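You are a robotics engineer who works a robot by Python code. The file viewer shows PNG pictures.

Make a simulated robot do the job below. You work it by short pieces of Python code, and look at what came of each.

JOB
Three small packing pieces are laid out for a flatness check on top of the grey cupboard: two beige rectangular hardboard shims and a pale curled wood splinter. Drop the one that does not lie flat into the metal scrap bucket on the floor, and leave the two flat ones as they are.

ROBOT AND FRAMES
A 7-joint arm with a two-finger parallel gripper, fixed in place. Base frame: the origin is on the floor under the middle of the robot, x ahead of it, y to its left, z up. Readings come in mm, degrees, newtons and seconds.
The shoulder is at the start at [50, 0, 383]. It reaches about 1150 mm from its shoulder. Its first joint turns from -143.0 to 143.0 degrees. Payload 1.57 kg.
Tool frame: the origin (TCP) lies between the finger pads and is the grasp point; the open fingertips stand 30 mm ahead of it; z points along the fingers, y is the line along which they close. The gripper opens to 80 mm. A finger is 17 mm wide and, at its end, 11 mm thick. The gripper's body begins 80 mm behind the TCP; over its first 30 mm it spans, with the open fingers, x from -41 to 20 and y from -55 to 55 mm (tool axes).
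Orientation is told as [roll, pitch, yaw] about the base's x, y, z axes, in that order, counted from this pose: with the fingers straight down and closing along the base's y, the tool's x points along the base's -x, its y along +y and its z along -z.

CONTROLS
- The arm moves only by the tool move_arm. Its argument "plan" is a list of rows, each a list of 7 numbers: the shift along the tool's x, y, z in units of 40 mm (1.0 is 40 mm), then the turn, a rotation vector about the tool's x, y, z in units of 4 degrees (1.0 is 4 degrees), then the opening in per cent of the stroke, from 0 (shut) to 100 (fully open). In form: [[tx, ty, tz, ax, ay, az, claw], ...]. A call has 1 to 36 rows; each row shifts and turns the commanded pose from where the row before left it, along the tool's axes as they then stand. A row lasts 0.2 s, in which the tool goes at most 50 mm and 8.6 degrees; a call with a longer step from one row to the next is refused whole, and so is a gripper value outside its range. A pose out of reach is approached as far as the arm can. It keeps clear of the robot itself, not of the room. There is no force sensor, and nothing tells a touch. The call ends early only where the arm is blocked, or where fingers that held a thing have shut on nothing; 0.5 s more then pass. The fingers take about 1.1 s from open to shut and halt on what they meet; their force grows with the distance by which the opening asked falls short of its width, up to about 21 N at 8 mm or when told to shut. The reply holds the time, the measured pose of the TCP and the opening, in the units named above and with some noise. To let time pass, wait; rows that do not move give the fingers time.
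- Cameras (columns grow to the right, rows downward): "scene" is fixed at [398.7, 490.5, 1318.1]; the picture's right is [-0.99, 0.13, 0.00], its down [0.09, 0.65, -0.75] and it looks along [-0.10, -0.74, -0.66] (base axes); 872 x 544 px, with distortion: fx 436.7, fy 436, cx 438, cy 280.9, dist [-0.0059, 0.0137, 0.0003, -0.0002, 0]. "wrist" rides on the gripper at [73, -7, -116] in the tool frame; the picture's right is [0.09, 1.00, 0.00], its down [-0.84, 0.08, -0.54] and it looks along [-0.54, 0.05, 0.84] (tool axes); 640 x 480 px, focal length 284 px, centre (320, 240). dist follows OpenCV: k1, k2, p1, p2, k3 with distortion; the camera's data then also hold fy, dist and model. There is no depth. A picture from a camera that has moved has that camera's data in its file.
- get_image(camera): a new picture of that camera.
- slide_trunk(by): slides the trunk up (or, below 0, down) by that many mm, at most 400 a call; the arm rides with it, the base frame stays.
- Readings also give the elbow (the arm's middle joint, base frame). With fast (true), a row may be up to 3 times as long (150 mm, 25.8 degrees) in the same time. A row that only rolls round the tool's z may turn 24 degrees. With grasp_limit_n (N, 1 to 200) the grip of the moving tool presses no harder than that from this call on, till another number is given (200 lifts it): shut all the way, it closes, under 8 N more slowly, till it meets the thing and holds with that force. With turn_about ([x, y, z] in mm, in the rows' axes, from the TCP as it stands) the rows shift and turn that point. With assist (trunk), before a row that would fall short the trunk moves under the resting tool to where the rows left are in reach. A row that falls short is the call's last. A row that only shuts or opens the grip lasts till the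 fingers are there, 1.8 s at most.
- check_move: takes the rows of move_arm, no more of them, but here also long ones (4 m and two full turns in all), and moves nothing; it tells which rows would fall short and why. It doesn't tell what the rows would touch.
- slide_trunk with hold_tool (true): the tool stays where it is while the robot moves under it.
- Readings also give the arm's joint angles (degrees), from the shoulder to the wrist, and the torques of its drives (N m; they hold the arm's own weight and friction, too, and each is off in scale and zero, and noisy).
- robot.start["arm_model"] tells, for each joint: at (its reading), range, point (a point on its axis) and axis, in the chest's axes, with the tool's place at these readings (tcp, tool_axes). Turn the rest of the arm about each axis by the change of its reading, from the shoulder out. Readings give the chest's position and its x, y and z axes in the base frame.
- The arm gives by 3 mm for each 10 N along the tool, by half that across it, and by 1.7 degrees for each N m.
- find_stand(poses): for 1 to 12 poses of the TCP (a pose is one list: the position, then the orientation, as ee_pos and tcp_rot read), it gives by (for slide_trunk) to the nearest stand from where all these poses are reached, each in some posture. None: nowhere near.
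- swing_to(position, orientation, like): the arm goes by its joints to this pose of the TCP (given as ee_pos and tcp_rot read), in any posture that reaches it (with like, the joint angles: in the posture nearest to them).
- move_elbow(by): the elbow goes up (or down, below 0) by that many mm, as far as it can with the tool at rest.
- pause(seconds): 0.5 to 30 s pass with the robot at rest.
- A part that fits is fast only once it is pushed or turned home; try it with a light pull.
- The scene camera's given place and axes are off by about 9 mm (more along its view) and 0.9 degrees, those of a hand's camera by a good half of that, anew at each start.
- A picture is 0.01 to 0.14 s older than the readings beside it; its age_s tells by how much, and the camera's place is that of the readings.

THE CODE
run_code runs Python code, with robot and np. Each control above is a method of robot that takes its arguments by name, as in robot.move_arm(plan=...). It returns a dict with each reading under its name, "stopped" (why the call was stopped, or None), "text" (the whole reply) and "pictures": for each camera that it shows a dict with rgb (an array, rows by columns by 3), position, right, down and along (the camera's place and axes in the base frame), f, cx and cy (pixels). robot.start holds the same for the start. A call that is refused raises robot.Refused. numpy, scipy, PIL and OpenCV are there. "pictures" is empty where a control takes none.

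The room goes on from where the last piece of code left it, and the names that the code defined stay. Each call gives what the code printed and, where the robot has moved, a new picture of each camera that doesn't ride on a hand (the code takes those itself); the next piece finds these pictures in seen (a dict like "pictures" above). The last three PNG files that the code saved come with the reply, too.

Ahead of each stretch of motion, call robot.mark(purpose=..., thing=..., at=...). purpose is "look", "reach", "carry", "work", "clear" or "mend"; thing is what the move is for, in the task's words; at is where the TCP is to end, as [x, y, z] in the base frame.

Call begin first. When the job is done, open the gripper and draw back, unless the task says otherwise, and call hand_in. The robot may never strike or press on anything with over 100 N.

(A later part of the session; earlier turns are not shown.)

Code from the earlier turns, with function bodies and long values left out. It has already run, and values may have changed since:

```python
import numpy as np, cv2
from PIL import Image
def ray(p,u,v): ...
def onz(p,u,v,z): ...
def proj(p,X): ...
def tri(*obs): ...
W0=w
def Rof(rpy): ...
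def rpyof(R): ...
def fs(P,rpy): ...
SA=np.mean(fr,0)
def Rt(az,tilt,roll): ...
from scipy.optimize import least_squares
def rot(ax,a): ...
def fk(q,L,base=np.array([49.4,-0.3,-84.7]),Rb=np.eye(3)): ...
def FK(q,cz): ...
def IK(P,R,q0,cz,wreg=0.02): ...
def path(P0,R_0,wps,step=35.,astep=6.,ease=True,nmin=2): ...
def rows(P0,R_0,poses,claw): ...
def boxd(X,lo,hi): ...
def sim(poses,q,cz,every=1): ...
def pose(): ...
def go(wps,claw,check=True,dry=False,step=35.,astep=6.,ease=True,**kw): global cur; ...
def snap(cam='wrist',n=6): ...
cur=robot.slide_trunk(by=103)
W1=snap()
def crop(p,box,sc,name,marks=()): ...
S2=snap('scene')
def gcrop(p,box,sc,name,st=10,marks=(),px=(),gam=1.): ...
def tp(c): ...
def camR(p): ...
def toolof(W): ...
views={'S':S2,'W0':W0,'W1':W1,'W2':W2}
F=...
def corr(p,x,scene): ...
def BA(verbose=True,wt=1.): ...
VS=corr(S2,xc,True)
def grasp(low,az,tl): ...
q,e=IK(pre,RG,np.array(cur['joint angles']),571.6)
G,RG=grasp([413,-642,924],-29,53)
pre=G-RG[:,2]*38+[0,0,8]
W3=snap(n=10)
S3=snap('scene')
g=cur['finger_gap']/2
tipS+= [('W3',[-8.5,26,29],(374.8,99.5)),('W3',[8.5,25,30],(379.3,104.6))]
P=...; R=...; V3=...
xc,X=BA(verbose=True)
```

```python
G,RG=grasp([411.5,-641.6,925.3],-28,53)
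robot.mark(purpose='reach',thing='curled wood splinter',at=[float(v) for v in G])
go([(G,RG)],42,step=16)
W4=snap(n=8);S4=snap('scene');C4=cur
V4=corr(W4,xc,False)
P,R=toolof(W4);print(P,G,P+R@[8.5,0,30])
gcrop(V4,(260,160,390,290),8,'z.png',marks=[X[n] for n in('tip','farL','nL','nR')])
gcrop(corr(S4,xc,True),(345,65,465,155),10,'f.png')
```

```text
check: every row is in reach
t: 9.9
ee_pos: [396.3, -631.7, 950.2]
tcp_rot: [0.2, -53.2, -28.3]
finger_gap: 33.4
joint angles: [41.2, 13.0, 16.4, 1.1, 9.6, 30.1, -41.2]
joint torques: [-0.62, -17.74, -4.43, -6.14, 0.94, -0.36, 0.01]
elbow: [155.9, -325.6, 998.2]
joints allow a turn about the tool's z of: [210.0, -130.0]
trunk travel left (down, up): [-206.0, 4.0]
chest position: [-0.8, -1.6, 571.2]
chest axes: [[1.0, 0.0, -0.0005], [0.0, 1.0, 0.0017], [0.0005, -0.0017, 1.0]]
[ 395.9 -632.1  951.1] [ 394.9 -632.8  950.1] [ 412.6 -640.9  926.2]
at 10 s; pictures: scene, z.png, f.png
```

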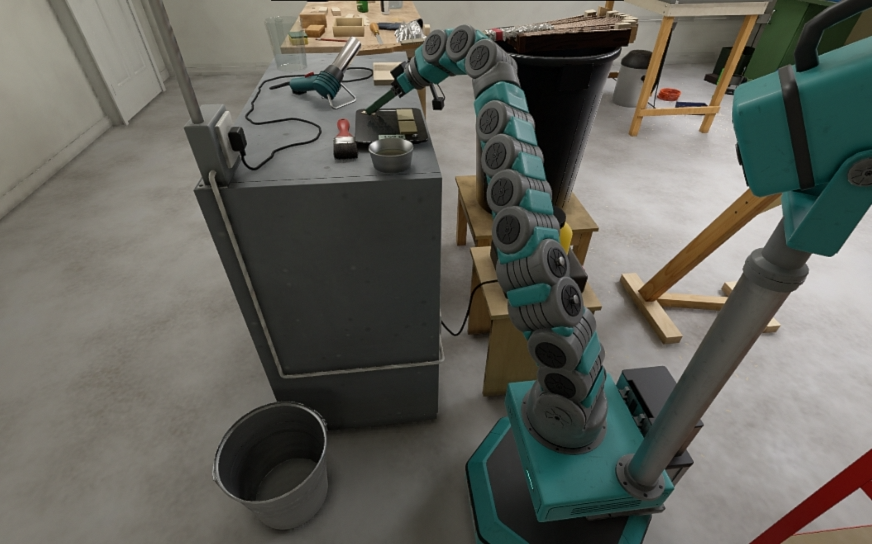

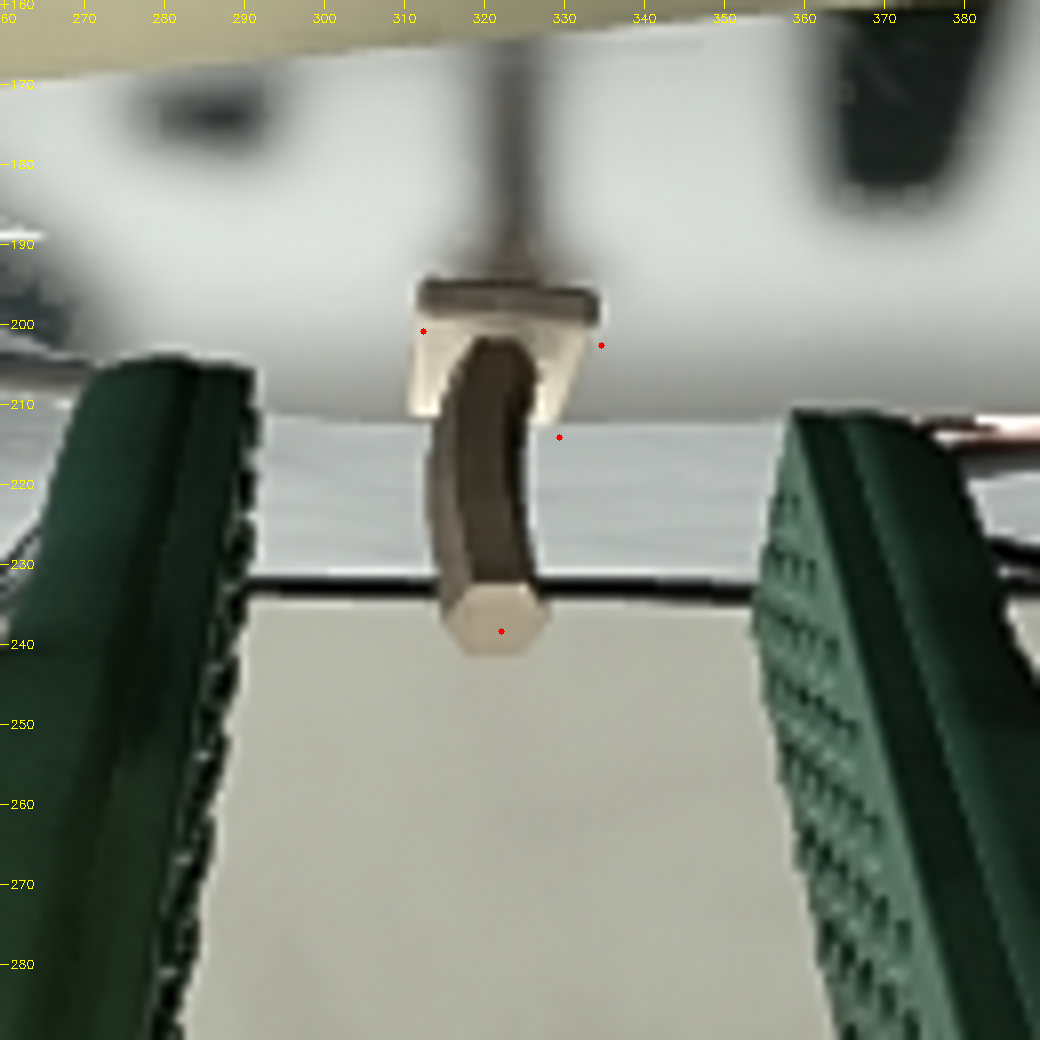

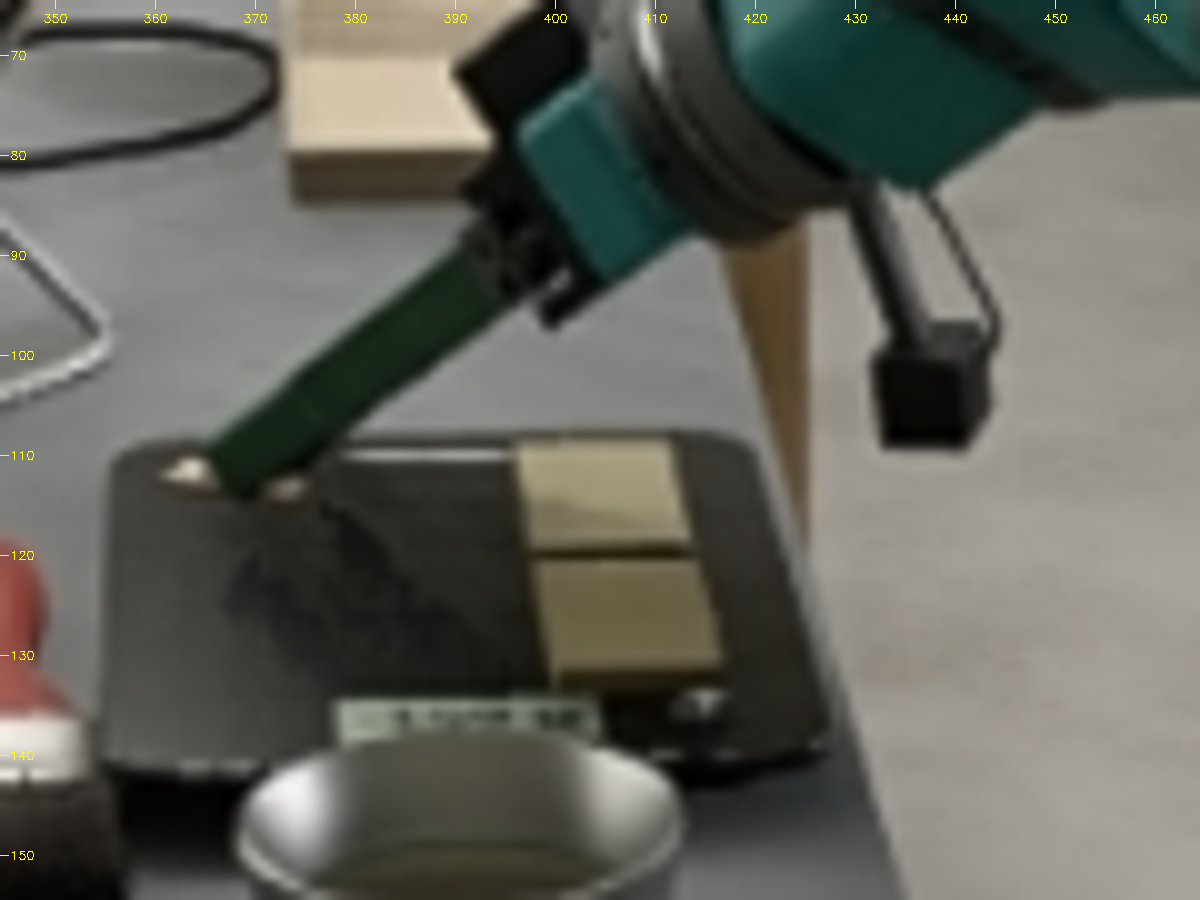

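```python
cur=robot.move_arm(plan=[[0,0,0,0,0,0,0]],grasp_limit_n=10);print(cur['text'])
W5=snap(n=6);S5=snap('scene');C5=cur
gcrop(W5,(260,160,390,290),8,'z.png')
gcrop(S5,(345,65,465,155),10,'f.png')
# bucket rim fit from the earlier pictures
V0=corr(W0,xc,False);V1=corr(W1,xc,False);VS=corr(S2,xc,True)
obs=[(VS,q) for q in [(216,468),(327,435),(290,402),(260,502),(232,428),(310,478),(227,492)]]+[(V0,q) for q in [(211,190),(331,196),(268,138),(275,250)]]+[(V1,q) for q in [(224,173),(330,182),(275,128.5),(282,230)]]
so=least_squares(lambda b:[np.linalg.norm(onz(v,*q,b[2])[:2]-b[:2])-b[3] for v,q in obs],[735,-135,255,137]);B=so.x;print('bucket',B,so.fun)
```

```text
t: 12.2
ee_pos: [395.9, -632.0, 950.2]
tcp_rot: [0.0, -53.0, -28.2]
finger_gap: 5.4
joint angles: [41.2, 13.1, 16.4, 0.9, 9.6, 30.2, -41.2]
joint torques: [-0.69, -16.33, -4.51, -3.39, 0.88, -0.1, 0.14]
elbow: [154.8, -329.5, 999.0]
joints allow a turn about the tool's z of: [210.0, -130.0]
trunk travel left (down, up): [-206.0, 4.0]
chest position: [-0.9, -1.6, 571.3]
chest axes: [[1.0, 0.0, -0.0004], [0.0, 1.0, 0.0017], [0.0004, -0.0017, 1.0]]
bucket [ 739.5 -135.   263.4  134.6] [ 0.6  2.   2.5  0.2  1.8  2.7  0.1 -2.8 -2.5  0.4 -1.  -2.3 -1.3 -1.5
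  1.1]
at 12 s; pictures: scene, z.png, f.png
```

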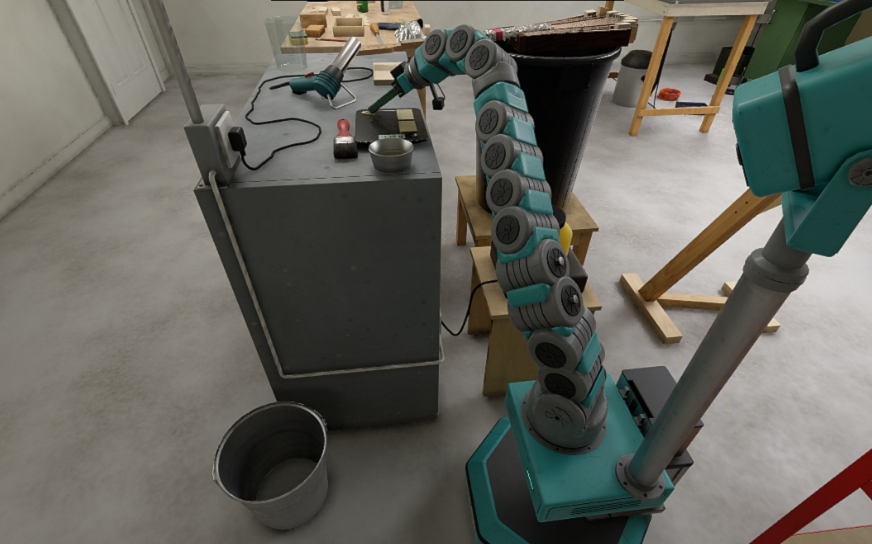

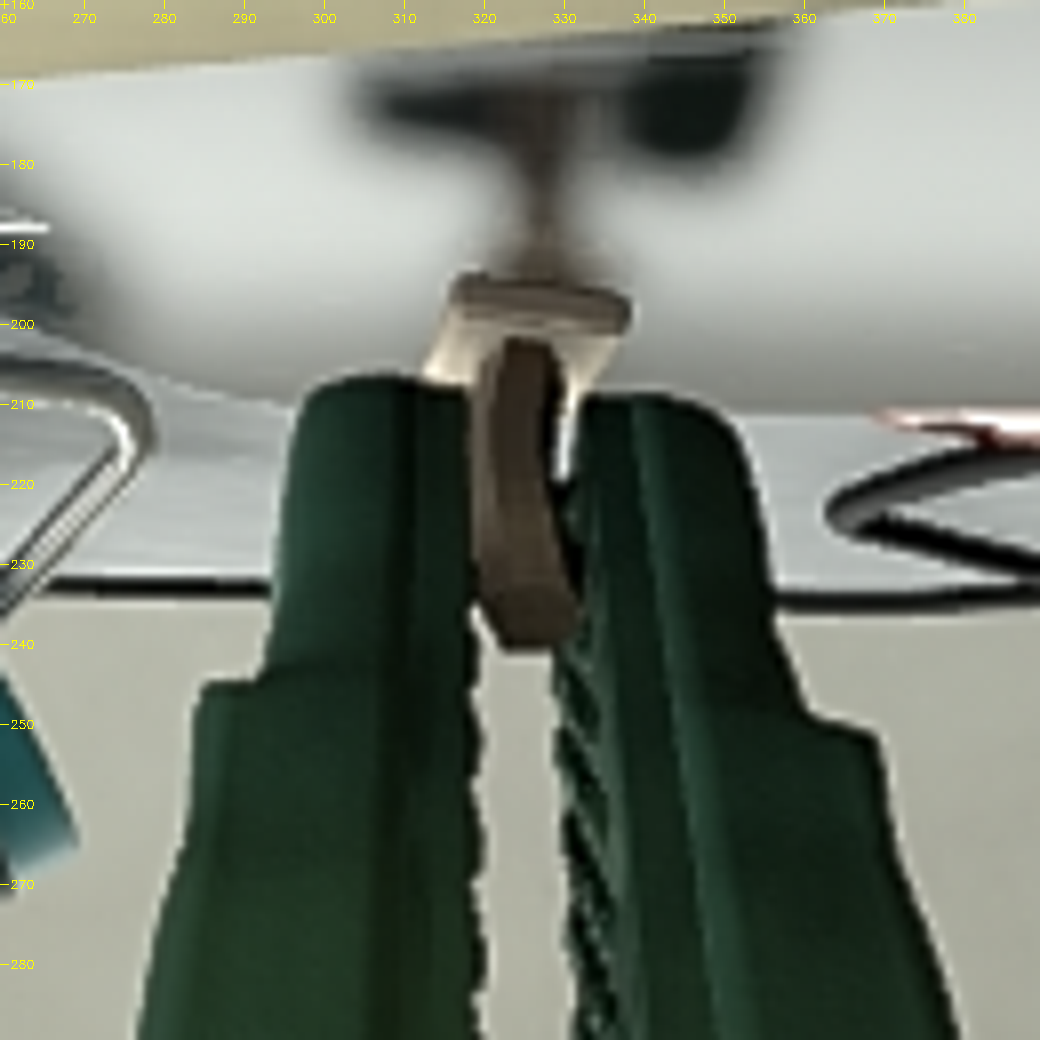

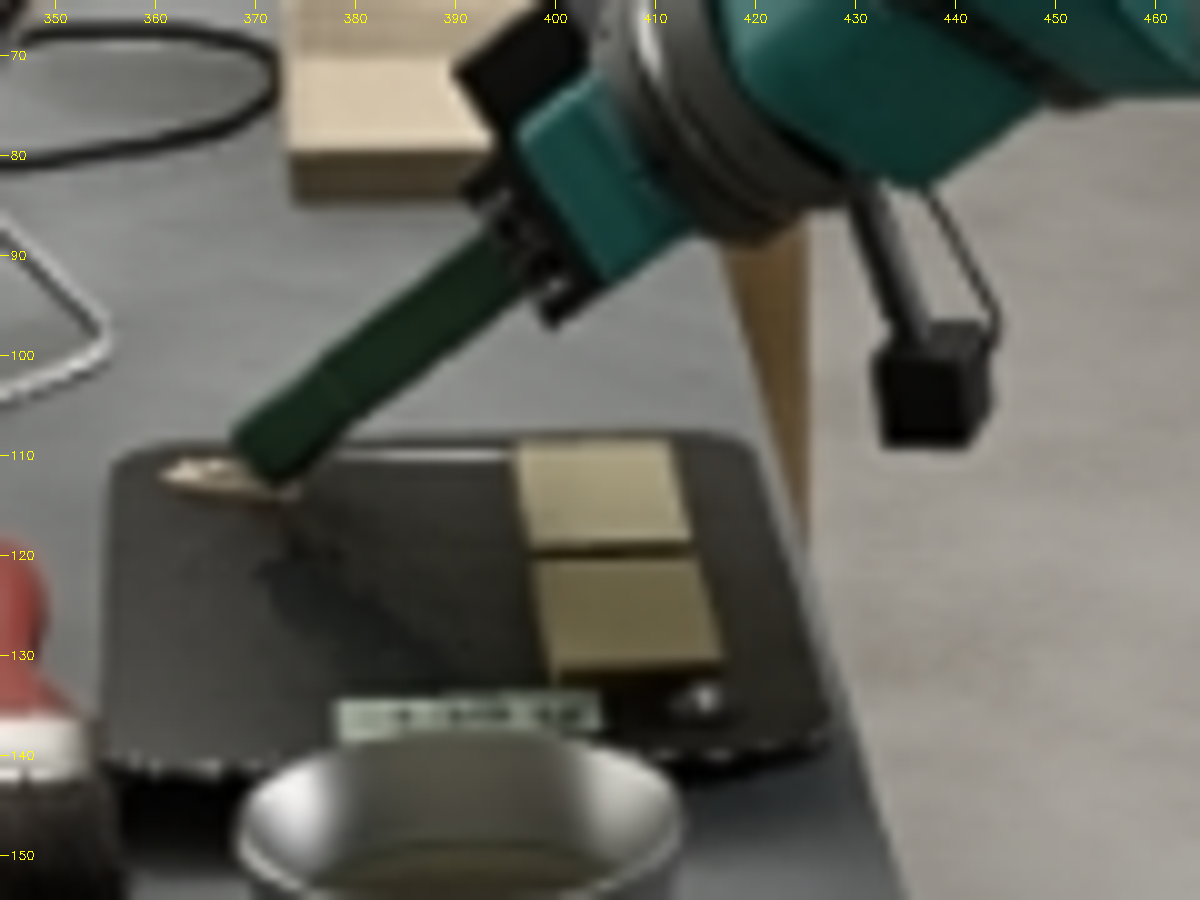

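```python
P,R=pose()
wA=[([388,-615,992],Rt(-29,54,0)),([400,-480,1030],Rt(-32,48,0)),([465,-270,1015],Rt(-22,38,0)),([545,-140,940],Rt(-13,28,0))]
RD=Rt(-10,10,0);D=np.array([738,-130,275])-RD@[0,0,40]
wB=[([660,-110,680],Rt(-10,15,0)),(D,RD)]
print(D)
ps,pl,c=go(wA+wB,0,dry=True,step=42);print(len(pl))
q,pts=sim(ps,np.array(cur['joint angles']),571.3,every=2);print(pts)
```

```text
[ 731.2 -128.8  314.4]
check: every row is in reach
32
0 [ 392.5 -628.1  965.7] [ 44.   13.4  15.1   0.3  12.   30.9 -39.7] 0.0 arm-cup 148.0 tip 48.0 cam [ 269.  -569.1  976.5]
2 [ 389.3 -586.  1008.9] [ 43.8  11.7  13.1   0.5   8.4  32.  -34.2] 0.0 arm-cup 171.0 tip 91.0 cam [ 267.5 -524.1 1022.1]
4 [ 397.6 -499.  1029.1] [ 38.1   6.2  11.4   6.1  -4.   29.5 -25.1] 0.0 arm-cup 231.0 tip 109.0 cam [ 278.7 -434.  1050.6]
6 [ 412.3 -418.4 1028.6] [ 35.6   3.3   9.1   9.4  -6.1  29.1 -19.2] 0.0 arm-cup 238.0 tip 107.0 cam [ 292.1 -359.3 1058.7]
8 [ 437.6 -338.3 1023. ] [ 31.8   1.8   6.5  11.2  -4.8  29.6 -14.2] 0.0 arm-cup 239.0 tip 101.0 cam [ 315.9 -288.1 1061.8]
10 [ 467.4 -264.5 1014.1] [27.3  1.4  3.9 11.7 -2.4 30.5 -9.7] 0.0 arm-cup 247.0 tip 95.0 cam [ 345.3 -223.5 1061.4]
12 [ 505.1 -188.4  985.6] [21.8  1.6  1.2 12.5  0.4 30.9 -5.3] 0.0 arm-cup 256.0 tip 123.0 cam [ 384.5 -157.9 1043.6]
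14 [ 545. -140.  940.] [17.6  2.8 -0.3 13.1  2.7 30.4 -3.7] 0.0 arm-cup 250.0 tip 157.0 cam [ 427.6 -120.1 1008.2]
16 [ 581.7 -125.8  880. ] [16.   4.2 -1.2 14.3  3.4 28.6 -2.4] 0.0 arm-cup 224.0 tip 172.0 cam [ 468.5 -108.5  955.7]
18 [ 617.4 -115.9  802.4] [14.6  5.9 -1.8 15.9  4.1 26.  -1.7] 0.0 arm-cup 201.0 tip 182.0 cam [ 509.1 -101.3  885.4]
20 [ 648.1 -110.7  719.3] [13.7  8.2 -2.3 16.9  4.6 23.6 -1.6] 0.0 arm-cup 198.0 tip 188.0 cam [545.1 -98.8 809.2]
22 [ 670.8 -110.1  640.8] [13.3 10.4 -2.5 17.7  4.9 21.1 -1.7] 0.0 arm-cup 197.0 tip 189.0 cam [571.4 -99.7 734.9]
24 [ 690.8 -111.   562.3] [13.1 12.8 -2.8 18.3  5.2 18.3 -1.5] 0.0 arm-cup 195.0 tip 188.0 cam [ 593.3 -100.9  658.3]
26 [ 708.2 -113.8  482.5] [13.2 15.6 -3.  18.2  5.1 16.  -1.3] 0.0 arm-cup 192.0 tip 185.0 cam [ 612.5 -104.   580.4]
28 [ 722.  -119.2  401.3] [13.6 18.7 -3.2 17.5  4.7 14.2 -1.1] 0.0 arm-cup 186.0 tip 180.0 cam [ 628.1 -109.8  501. ]
30 [ 730.1 -126.9  329. ] [14.3 21.7 -3.2 16.3  3.7 13.1 -1. ] 0.0 arm-cup 178.0 tip 172.0 cam [ 637.9 -117.7  430.2]
31 [ 731.2 -128.8  314.4] [14.5 22.3 -3.2 16.   3.5 12.9 -1. ] 0.0 arm-cup 176.0 tip 170.0 cam [ 639.3 -119.7  416. ]
[[  50.     0.   486.6]
 [  50.     0.   571.3]
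 [  76.5   -6.8  637.9]
 [ 125.5  -19.5  689.1]
 [ 189.7  -36.1  717.2]
 [ 254.7  -48.8  745.3]
 [ 320.5  -57.6  773.3]
 [ 391.2  -68.   781.9]
 [ 461.4  -79.1  770.4]
 [ 525.6  -90.3  739.7]
 [ 578.8 -100.4  692.3]
 [ 625.4 -109.3  650.8]
 [ 666.8 -117.2  592.4]
 [ 694.4 -122.3  526.1]
 [ 704.7 -124.1  467. ]
 [ 731.2 -128.8  314.4]]
at 12 s; pictures: scene
```

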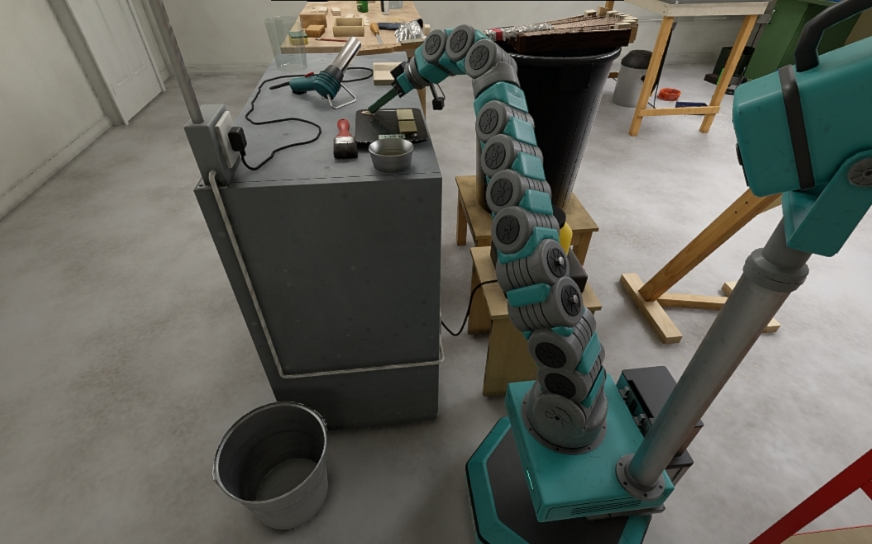

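```python
robot.mark(purpose='carry',thing='curled wood splinter',at=[float(v) for v in D])
go(wA,0,check=False,step=36)
W6=snap(n=4);S6=snap('scene');C6=cur
Image.fromarray(W6['rgb']).resize((1280,960),Image.BICUBIC).save('w.png')
ps,pl,c=go(wB,0,dry=True,step=40)
q,pts=sim(ps,np.array(cur['joint angles']),cur['chest position'][2],every=4);print(pts)
```

```text
t: 17.2
ee_pos: [544.7, -138.3, 939.4]
tcp_rot: [-0.1, -28.0, -12.9]
finger_gap: 5.5
joint angles: [29.5, 2.6, -5.2, 12.9, 16.1, 30.8, -7.9]
joint torques: [0.08, -11.94, 2.79, -5.14, 0.09, -0.47, 0.03]
elbow: [210.1, -28.2, 1100.0]
joints allow a turn about the tool's z of: [190.0, -170.0]
trunk travel left (down, up): [-206.0, 4.0]
chest position: [1.1, 0.2, 570.3]
chest axes: [[1.0, 0.0, -0.0009], [0.0, 1.0, -0.0006], [0.0009, 0.0006, 1.0]]
check: every row is in reach
0 [ 551.3 -136.1  927.6] [29.   2.7 -5.6 13.3 16.4 30.3 -7.8] 0.0 arm-cup 244.0 tip 161.0 cam [ 434.6 -116.6  997. ]
4 [ 616.5 -116.8  799. ] [25.6  5.5 -8.5 15.9 18.7 26.1 -6.8] 0.0 arm-cup 199.0 tip 181.0 cam [ 507.8 -102.   881.4]
8 [ 666.5 -110.   656.7] [ 23.9   9.7 -10.5  17.   20.2  22.4  -6.5] 0.0 arm-cup 197.0 tip 189.0 cam [566.8 -99.6 750.4]
12 [ 702.8 -112.7  509.4] [ 24.   14.3 -12.4  17.6  21.2  17.5  -5.9] 0.0 arm-cup 193.0 tip 186.0 cam [ 606.5 -102.9  606.6]
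16 [ 727.4 -123.7  357.2] [ 26.2  20.5 -13.4  15.9  16.1  14.3  -1.9] 0.0 arm-cup 181.0 tip 175.0 cam [ 634.6 -114.4  457.8]
18 [ 731.2 -128.8  314.4] [ 26.9  22.4 -13.3  15.1  13.   13.7  -0.2] 0.0 arm-cup 176.0 tip 170.0 cam [ 639.3 -119.7  416. ]
[[  50.     0.   485.6]
 [  50.     0.   570.3]
 [  74.5  -12.4  636.9]
 [ 119.7  -35.3  688. ]
 [ 178.9  -65.3  715.9]
 [ 244.   -79.6  743.1]
 [ 311.5  -77.5  768.1]
 [ 383.2  -78.8  775. ]
 [ 454.1  -83.4  763.3]
 [ 519.3  -90.9  733.9]
 [ 574.5 -100.8  688.7]
 [ 622.8 -109.5  649.2]
 [ 665.9 -117.2  592. ]
 [ 694.4 -122.3  526.1]
 [ 704.7 -124.1  467. ]
 [ 731.2 -128.8  314.4]]
at 17 s; pictures: scene, w.png
```

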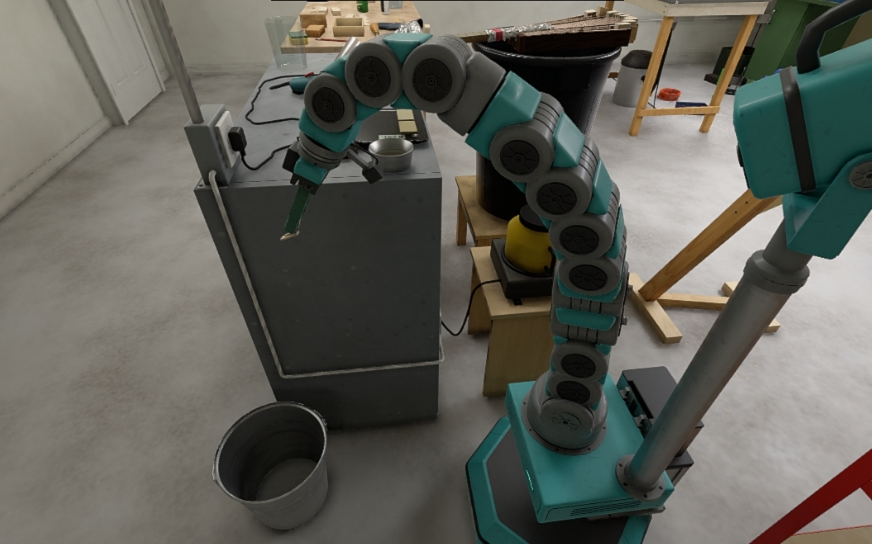

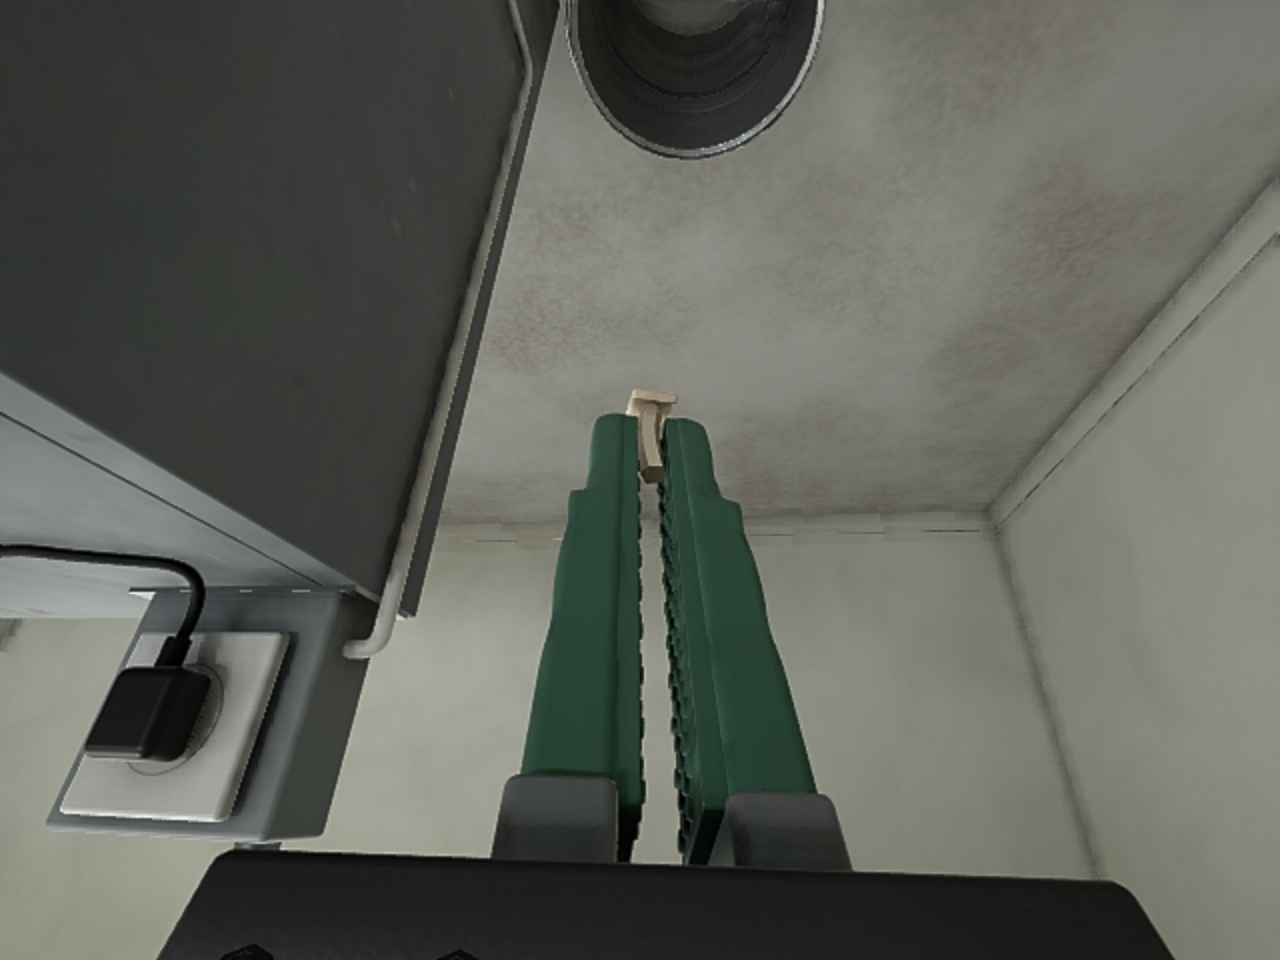

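```python
RD=Rt(-10,3,0);D=np.array([737,-133,235])-RD@[0,0,40]
robot.mark(purpose='carry',thing='curled wood splinter',at=[float(v) for v in D])
wB=[([655,-120,680],Rt(-10,15,0)),(D,RD)]
ps,pl,c=go(wB,0,dry=True,step=40)
if 'every row is in reach' in c['text']:
    go(wB,0,check=False,step=40)
W7=snap(n=4)
Image.fromarray(W7['rgb']).resize((1280,960),Image.BICUBIC).save('w.png')
```

```text
check: every row is in reach
t: 22.2
ee_pos: [734.5, -135.0, 275.4]
tcp_rot: [-0.2, -3.0, -9.8]
finger_gap: 5.5
joint angles: [30.4, 26.0, -14.3, 10.6, 6.5, 18.5, 4.2]
joint torques: [-0.39, -24.95, 1.81, -4.42, -0.02, -0.14, 0.1]
elbow: [535.1, -110.7, 684.4]
joints allow a turn about the tool's z of: [190.0, -180.0]
trunk travel left (down, up): [-206.0, 4.0]
chest position: [1.0, -1.3, 571.5]
chest axes: [[1.0, -0.0001, -0.0031], [0.0001, 1.0, 0.0], [0.0031, 0.0, 1.0]]
at 22 s; pictures: scene, w.png
```

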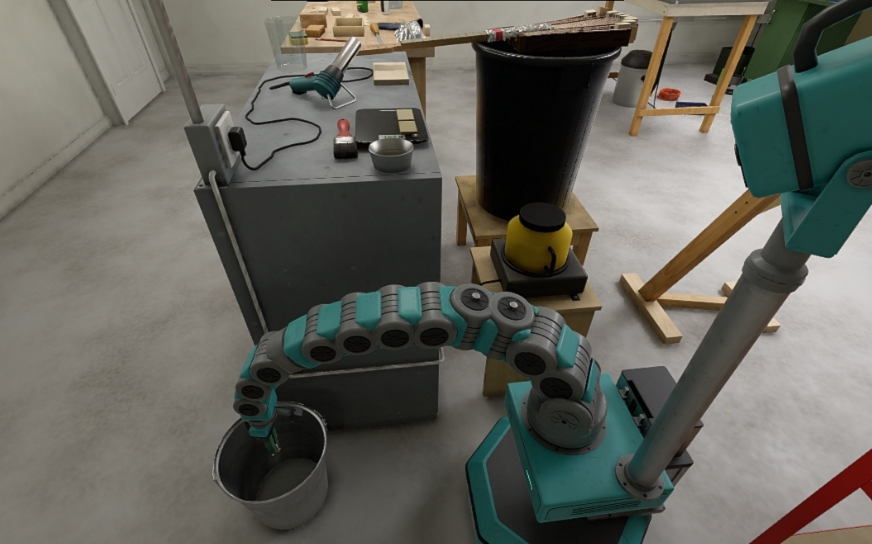

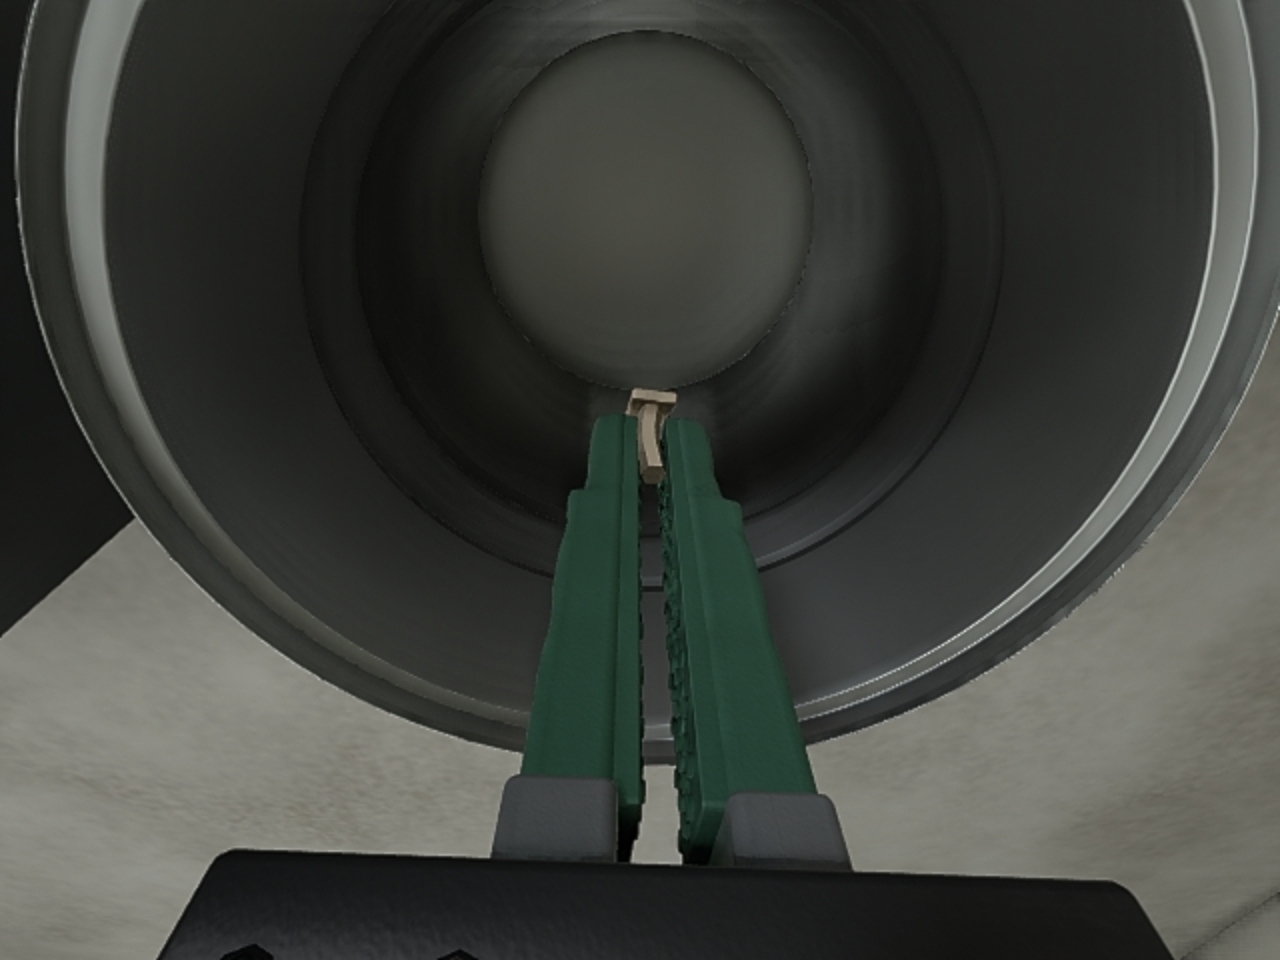

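```python
robot.mark(purpose='clear',thing='curled wood splinter',at=[float(v) for v in D])
cur=robot.move_arm(plan=[[0,0,0,0,0,0,50]]);print(cur['text'])
W8=snap(n=4)
Image.fromarray(W8['rgb']).resize((1280,960),Image.BICUBIC).save('w.png')
```

```text
t: 23.4
ee_pos: [734.9, -135.0, 275.5]
tcp_rot: [-0.2, -3.0, -9.8]
finger_gap: 39.2
joint angles: [30.4, 26.0, -14.3, 10.5, 6.4, 18.5, 4.3]
joint torques: [-0.36, -24.72, 1.79, -4.06, 0.02, -0.14, 0.08]
elbow: [535.1, -110.7, 684.4]
joints allow a turn about the tool's z of: [190.0, -180.0]
trunk travel left (down, up): [-206.0, 4.0]
chest position: [1.0, -1.3, 571.5]
chest axes: [[1.0, 0.0, -0.0031], [0.0, 1.0, 0.0], [0.0031, 0.0, 1.0]]
at 23 s; pictures: scene, w.png
```

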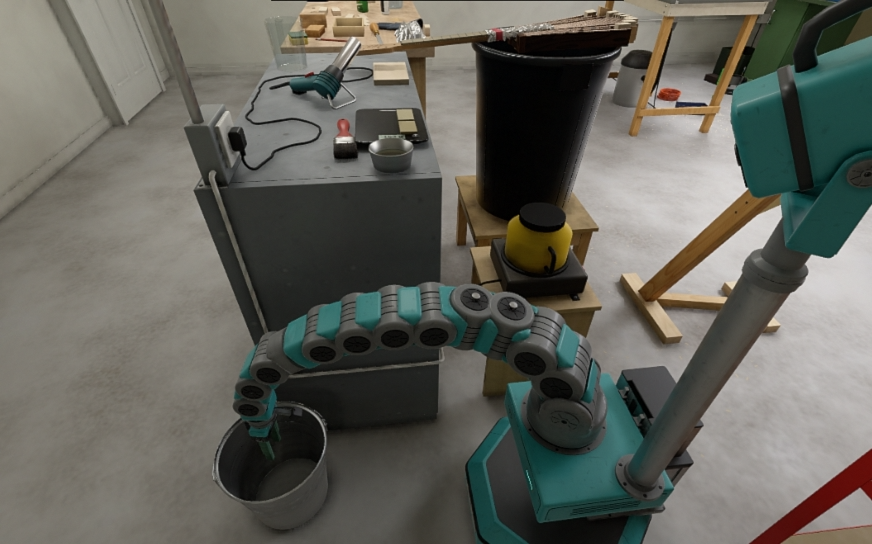

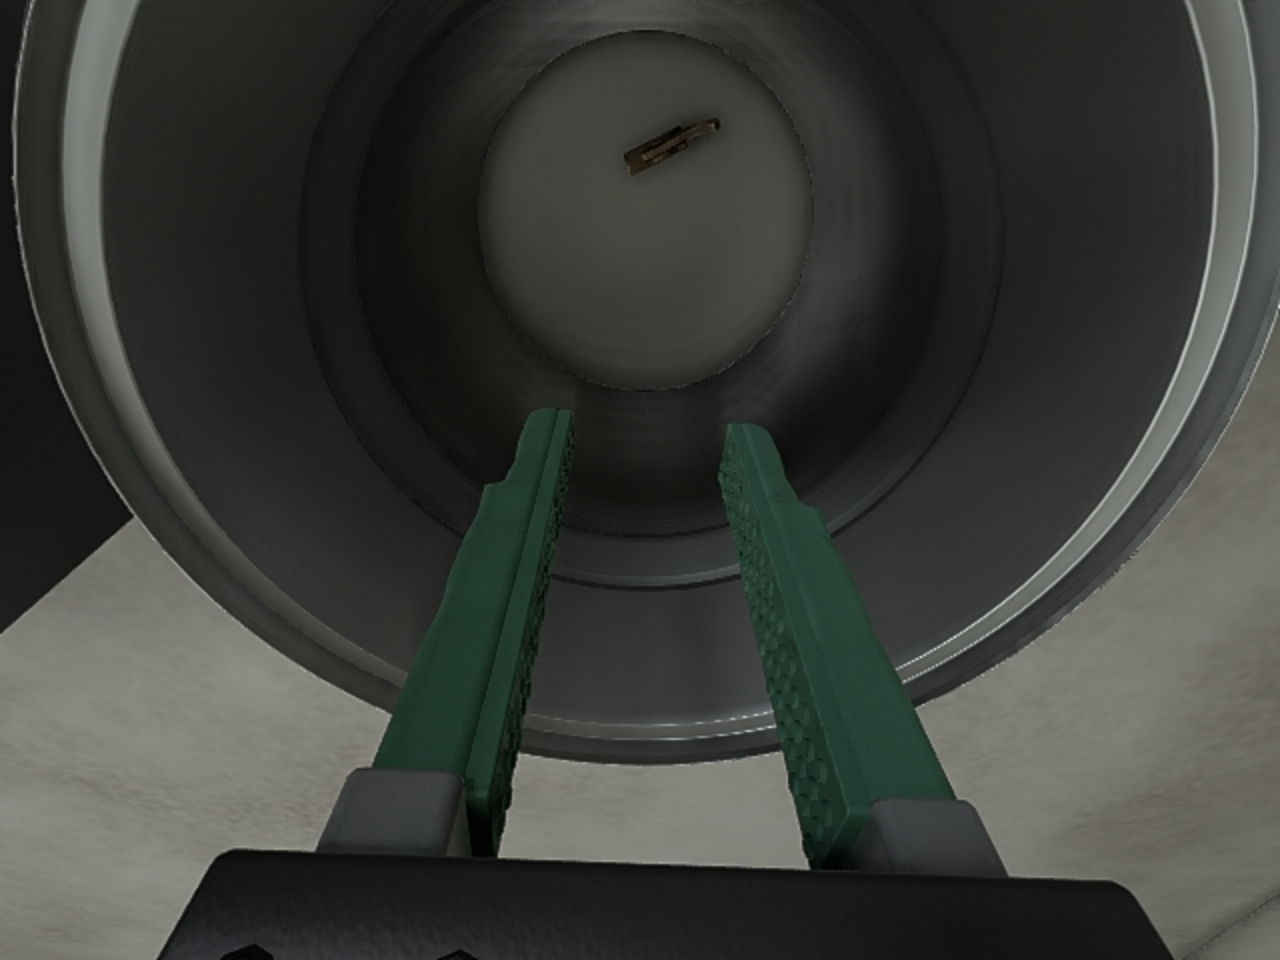

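```python
E=[690,-115,490]
robot.mark(purpose='clear',thing='metal scrap bucket',at=E)
go([(E,RD)],(50,100),step=40)
W9=snap(n=4);S9=snap('scene',n=8)
Image.fromarray(W9['rgb']).resize((1280,960),Image.BICUBIC).save('w.png')
a=np.hstack([SA.astype(np.uint8)[60:165,320:445],S9['rgb'][60:165,320:445]])
Image.fromarray(a).resize((1500,630),Image.BICUBIC).save('z.png')
```

```text
check: every row is in reach
t: 26.0
ee_pos: [689.0, -114.4, 490.5]
tcp_rot: [0.3, -2.9, -9.9]
finger_gap: 79.8
joint angles: [25.6, 16.3, -12.2, 15.0, 17.4, 22.2, -3.1]
joint torques: [-0.25, -22.8, 3.54, -4.83, 0.03, -0.05, 0.02]
elbow: [470.3, -69.9, 868.0]
joints allow a turn about the tool's z of: [170.0, -170.0]
trunk travel left (down, up): [-206.0, 4.0]
chest position: [0.7, -1.1, 571.5]
chest axes: [[1.0, 0.0, -0.0027], [0.0, 1.0, -0.0003], [0.0027, 0.0003, 1.0]]
at 26 s; pictures: scene, w.png, z.png
```

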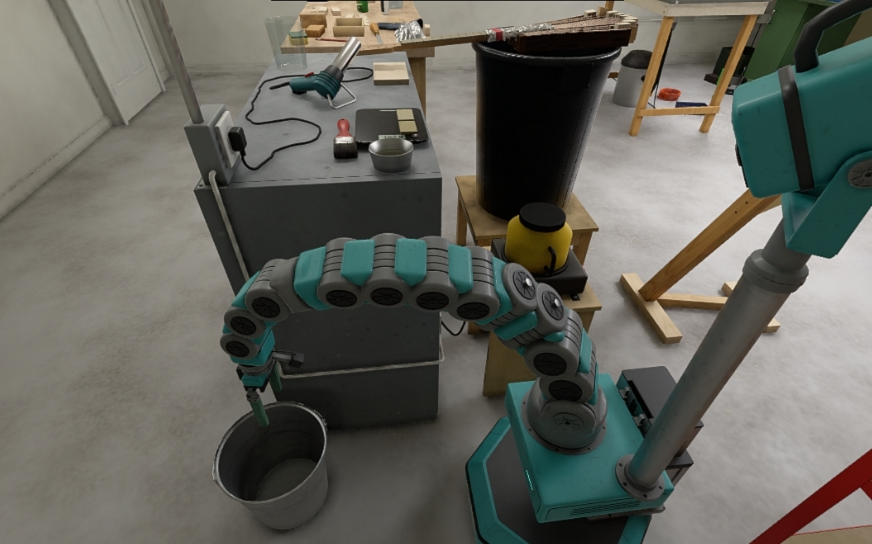

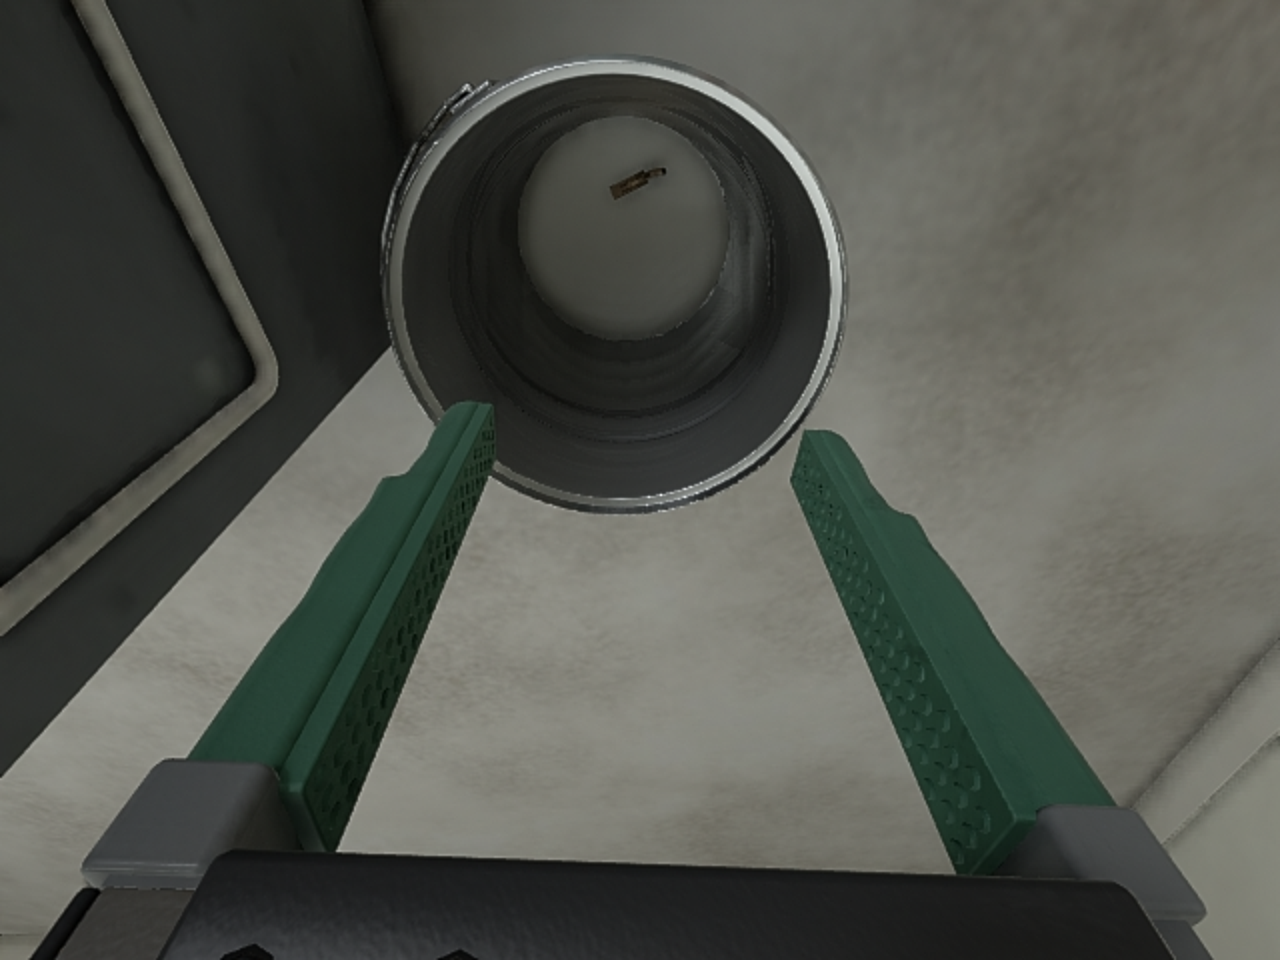

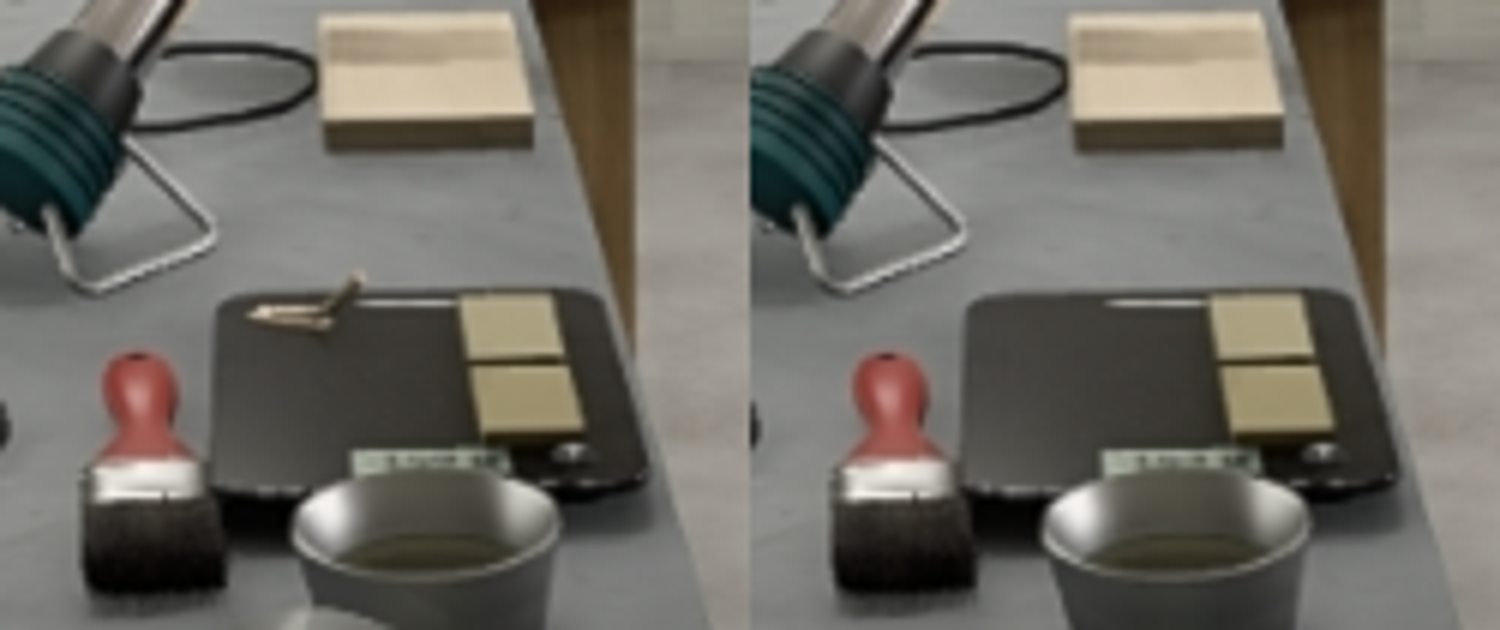

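Request:
hand_in()

```text
Handed in.
```

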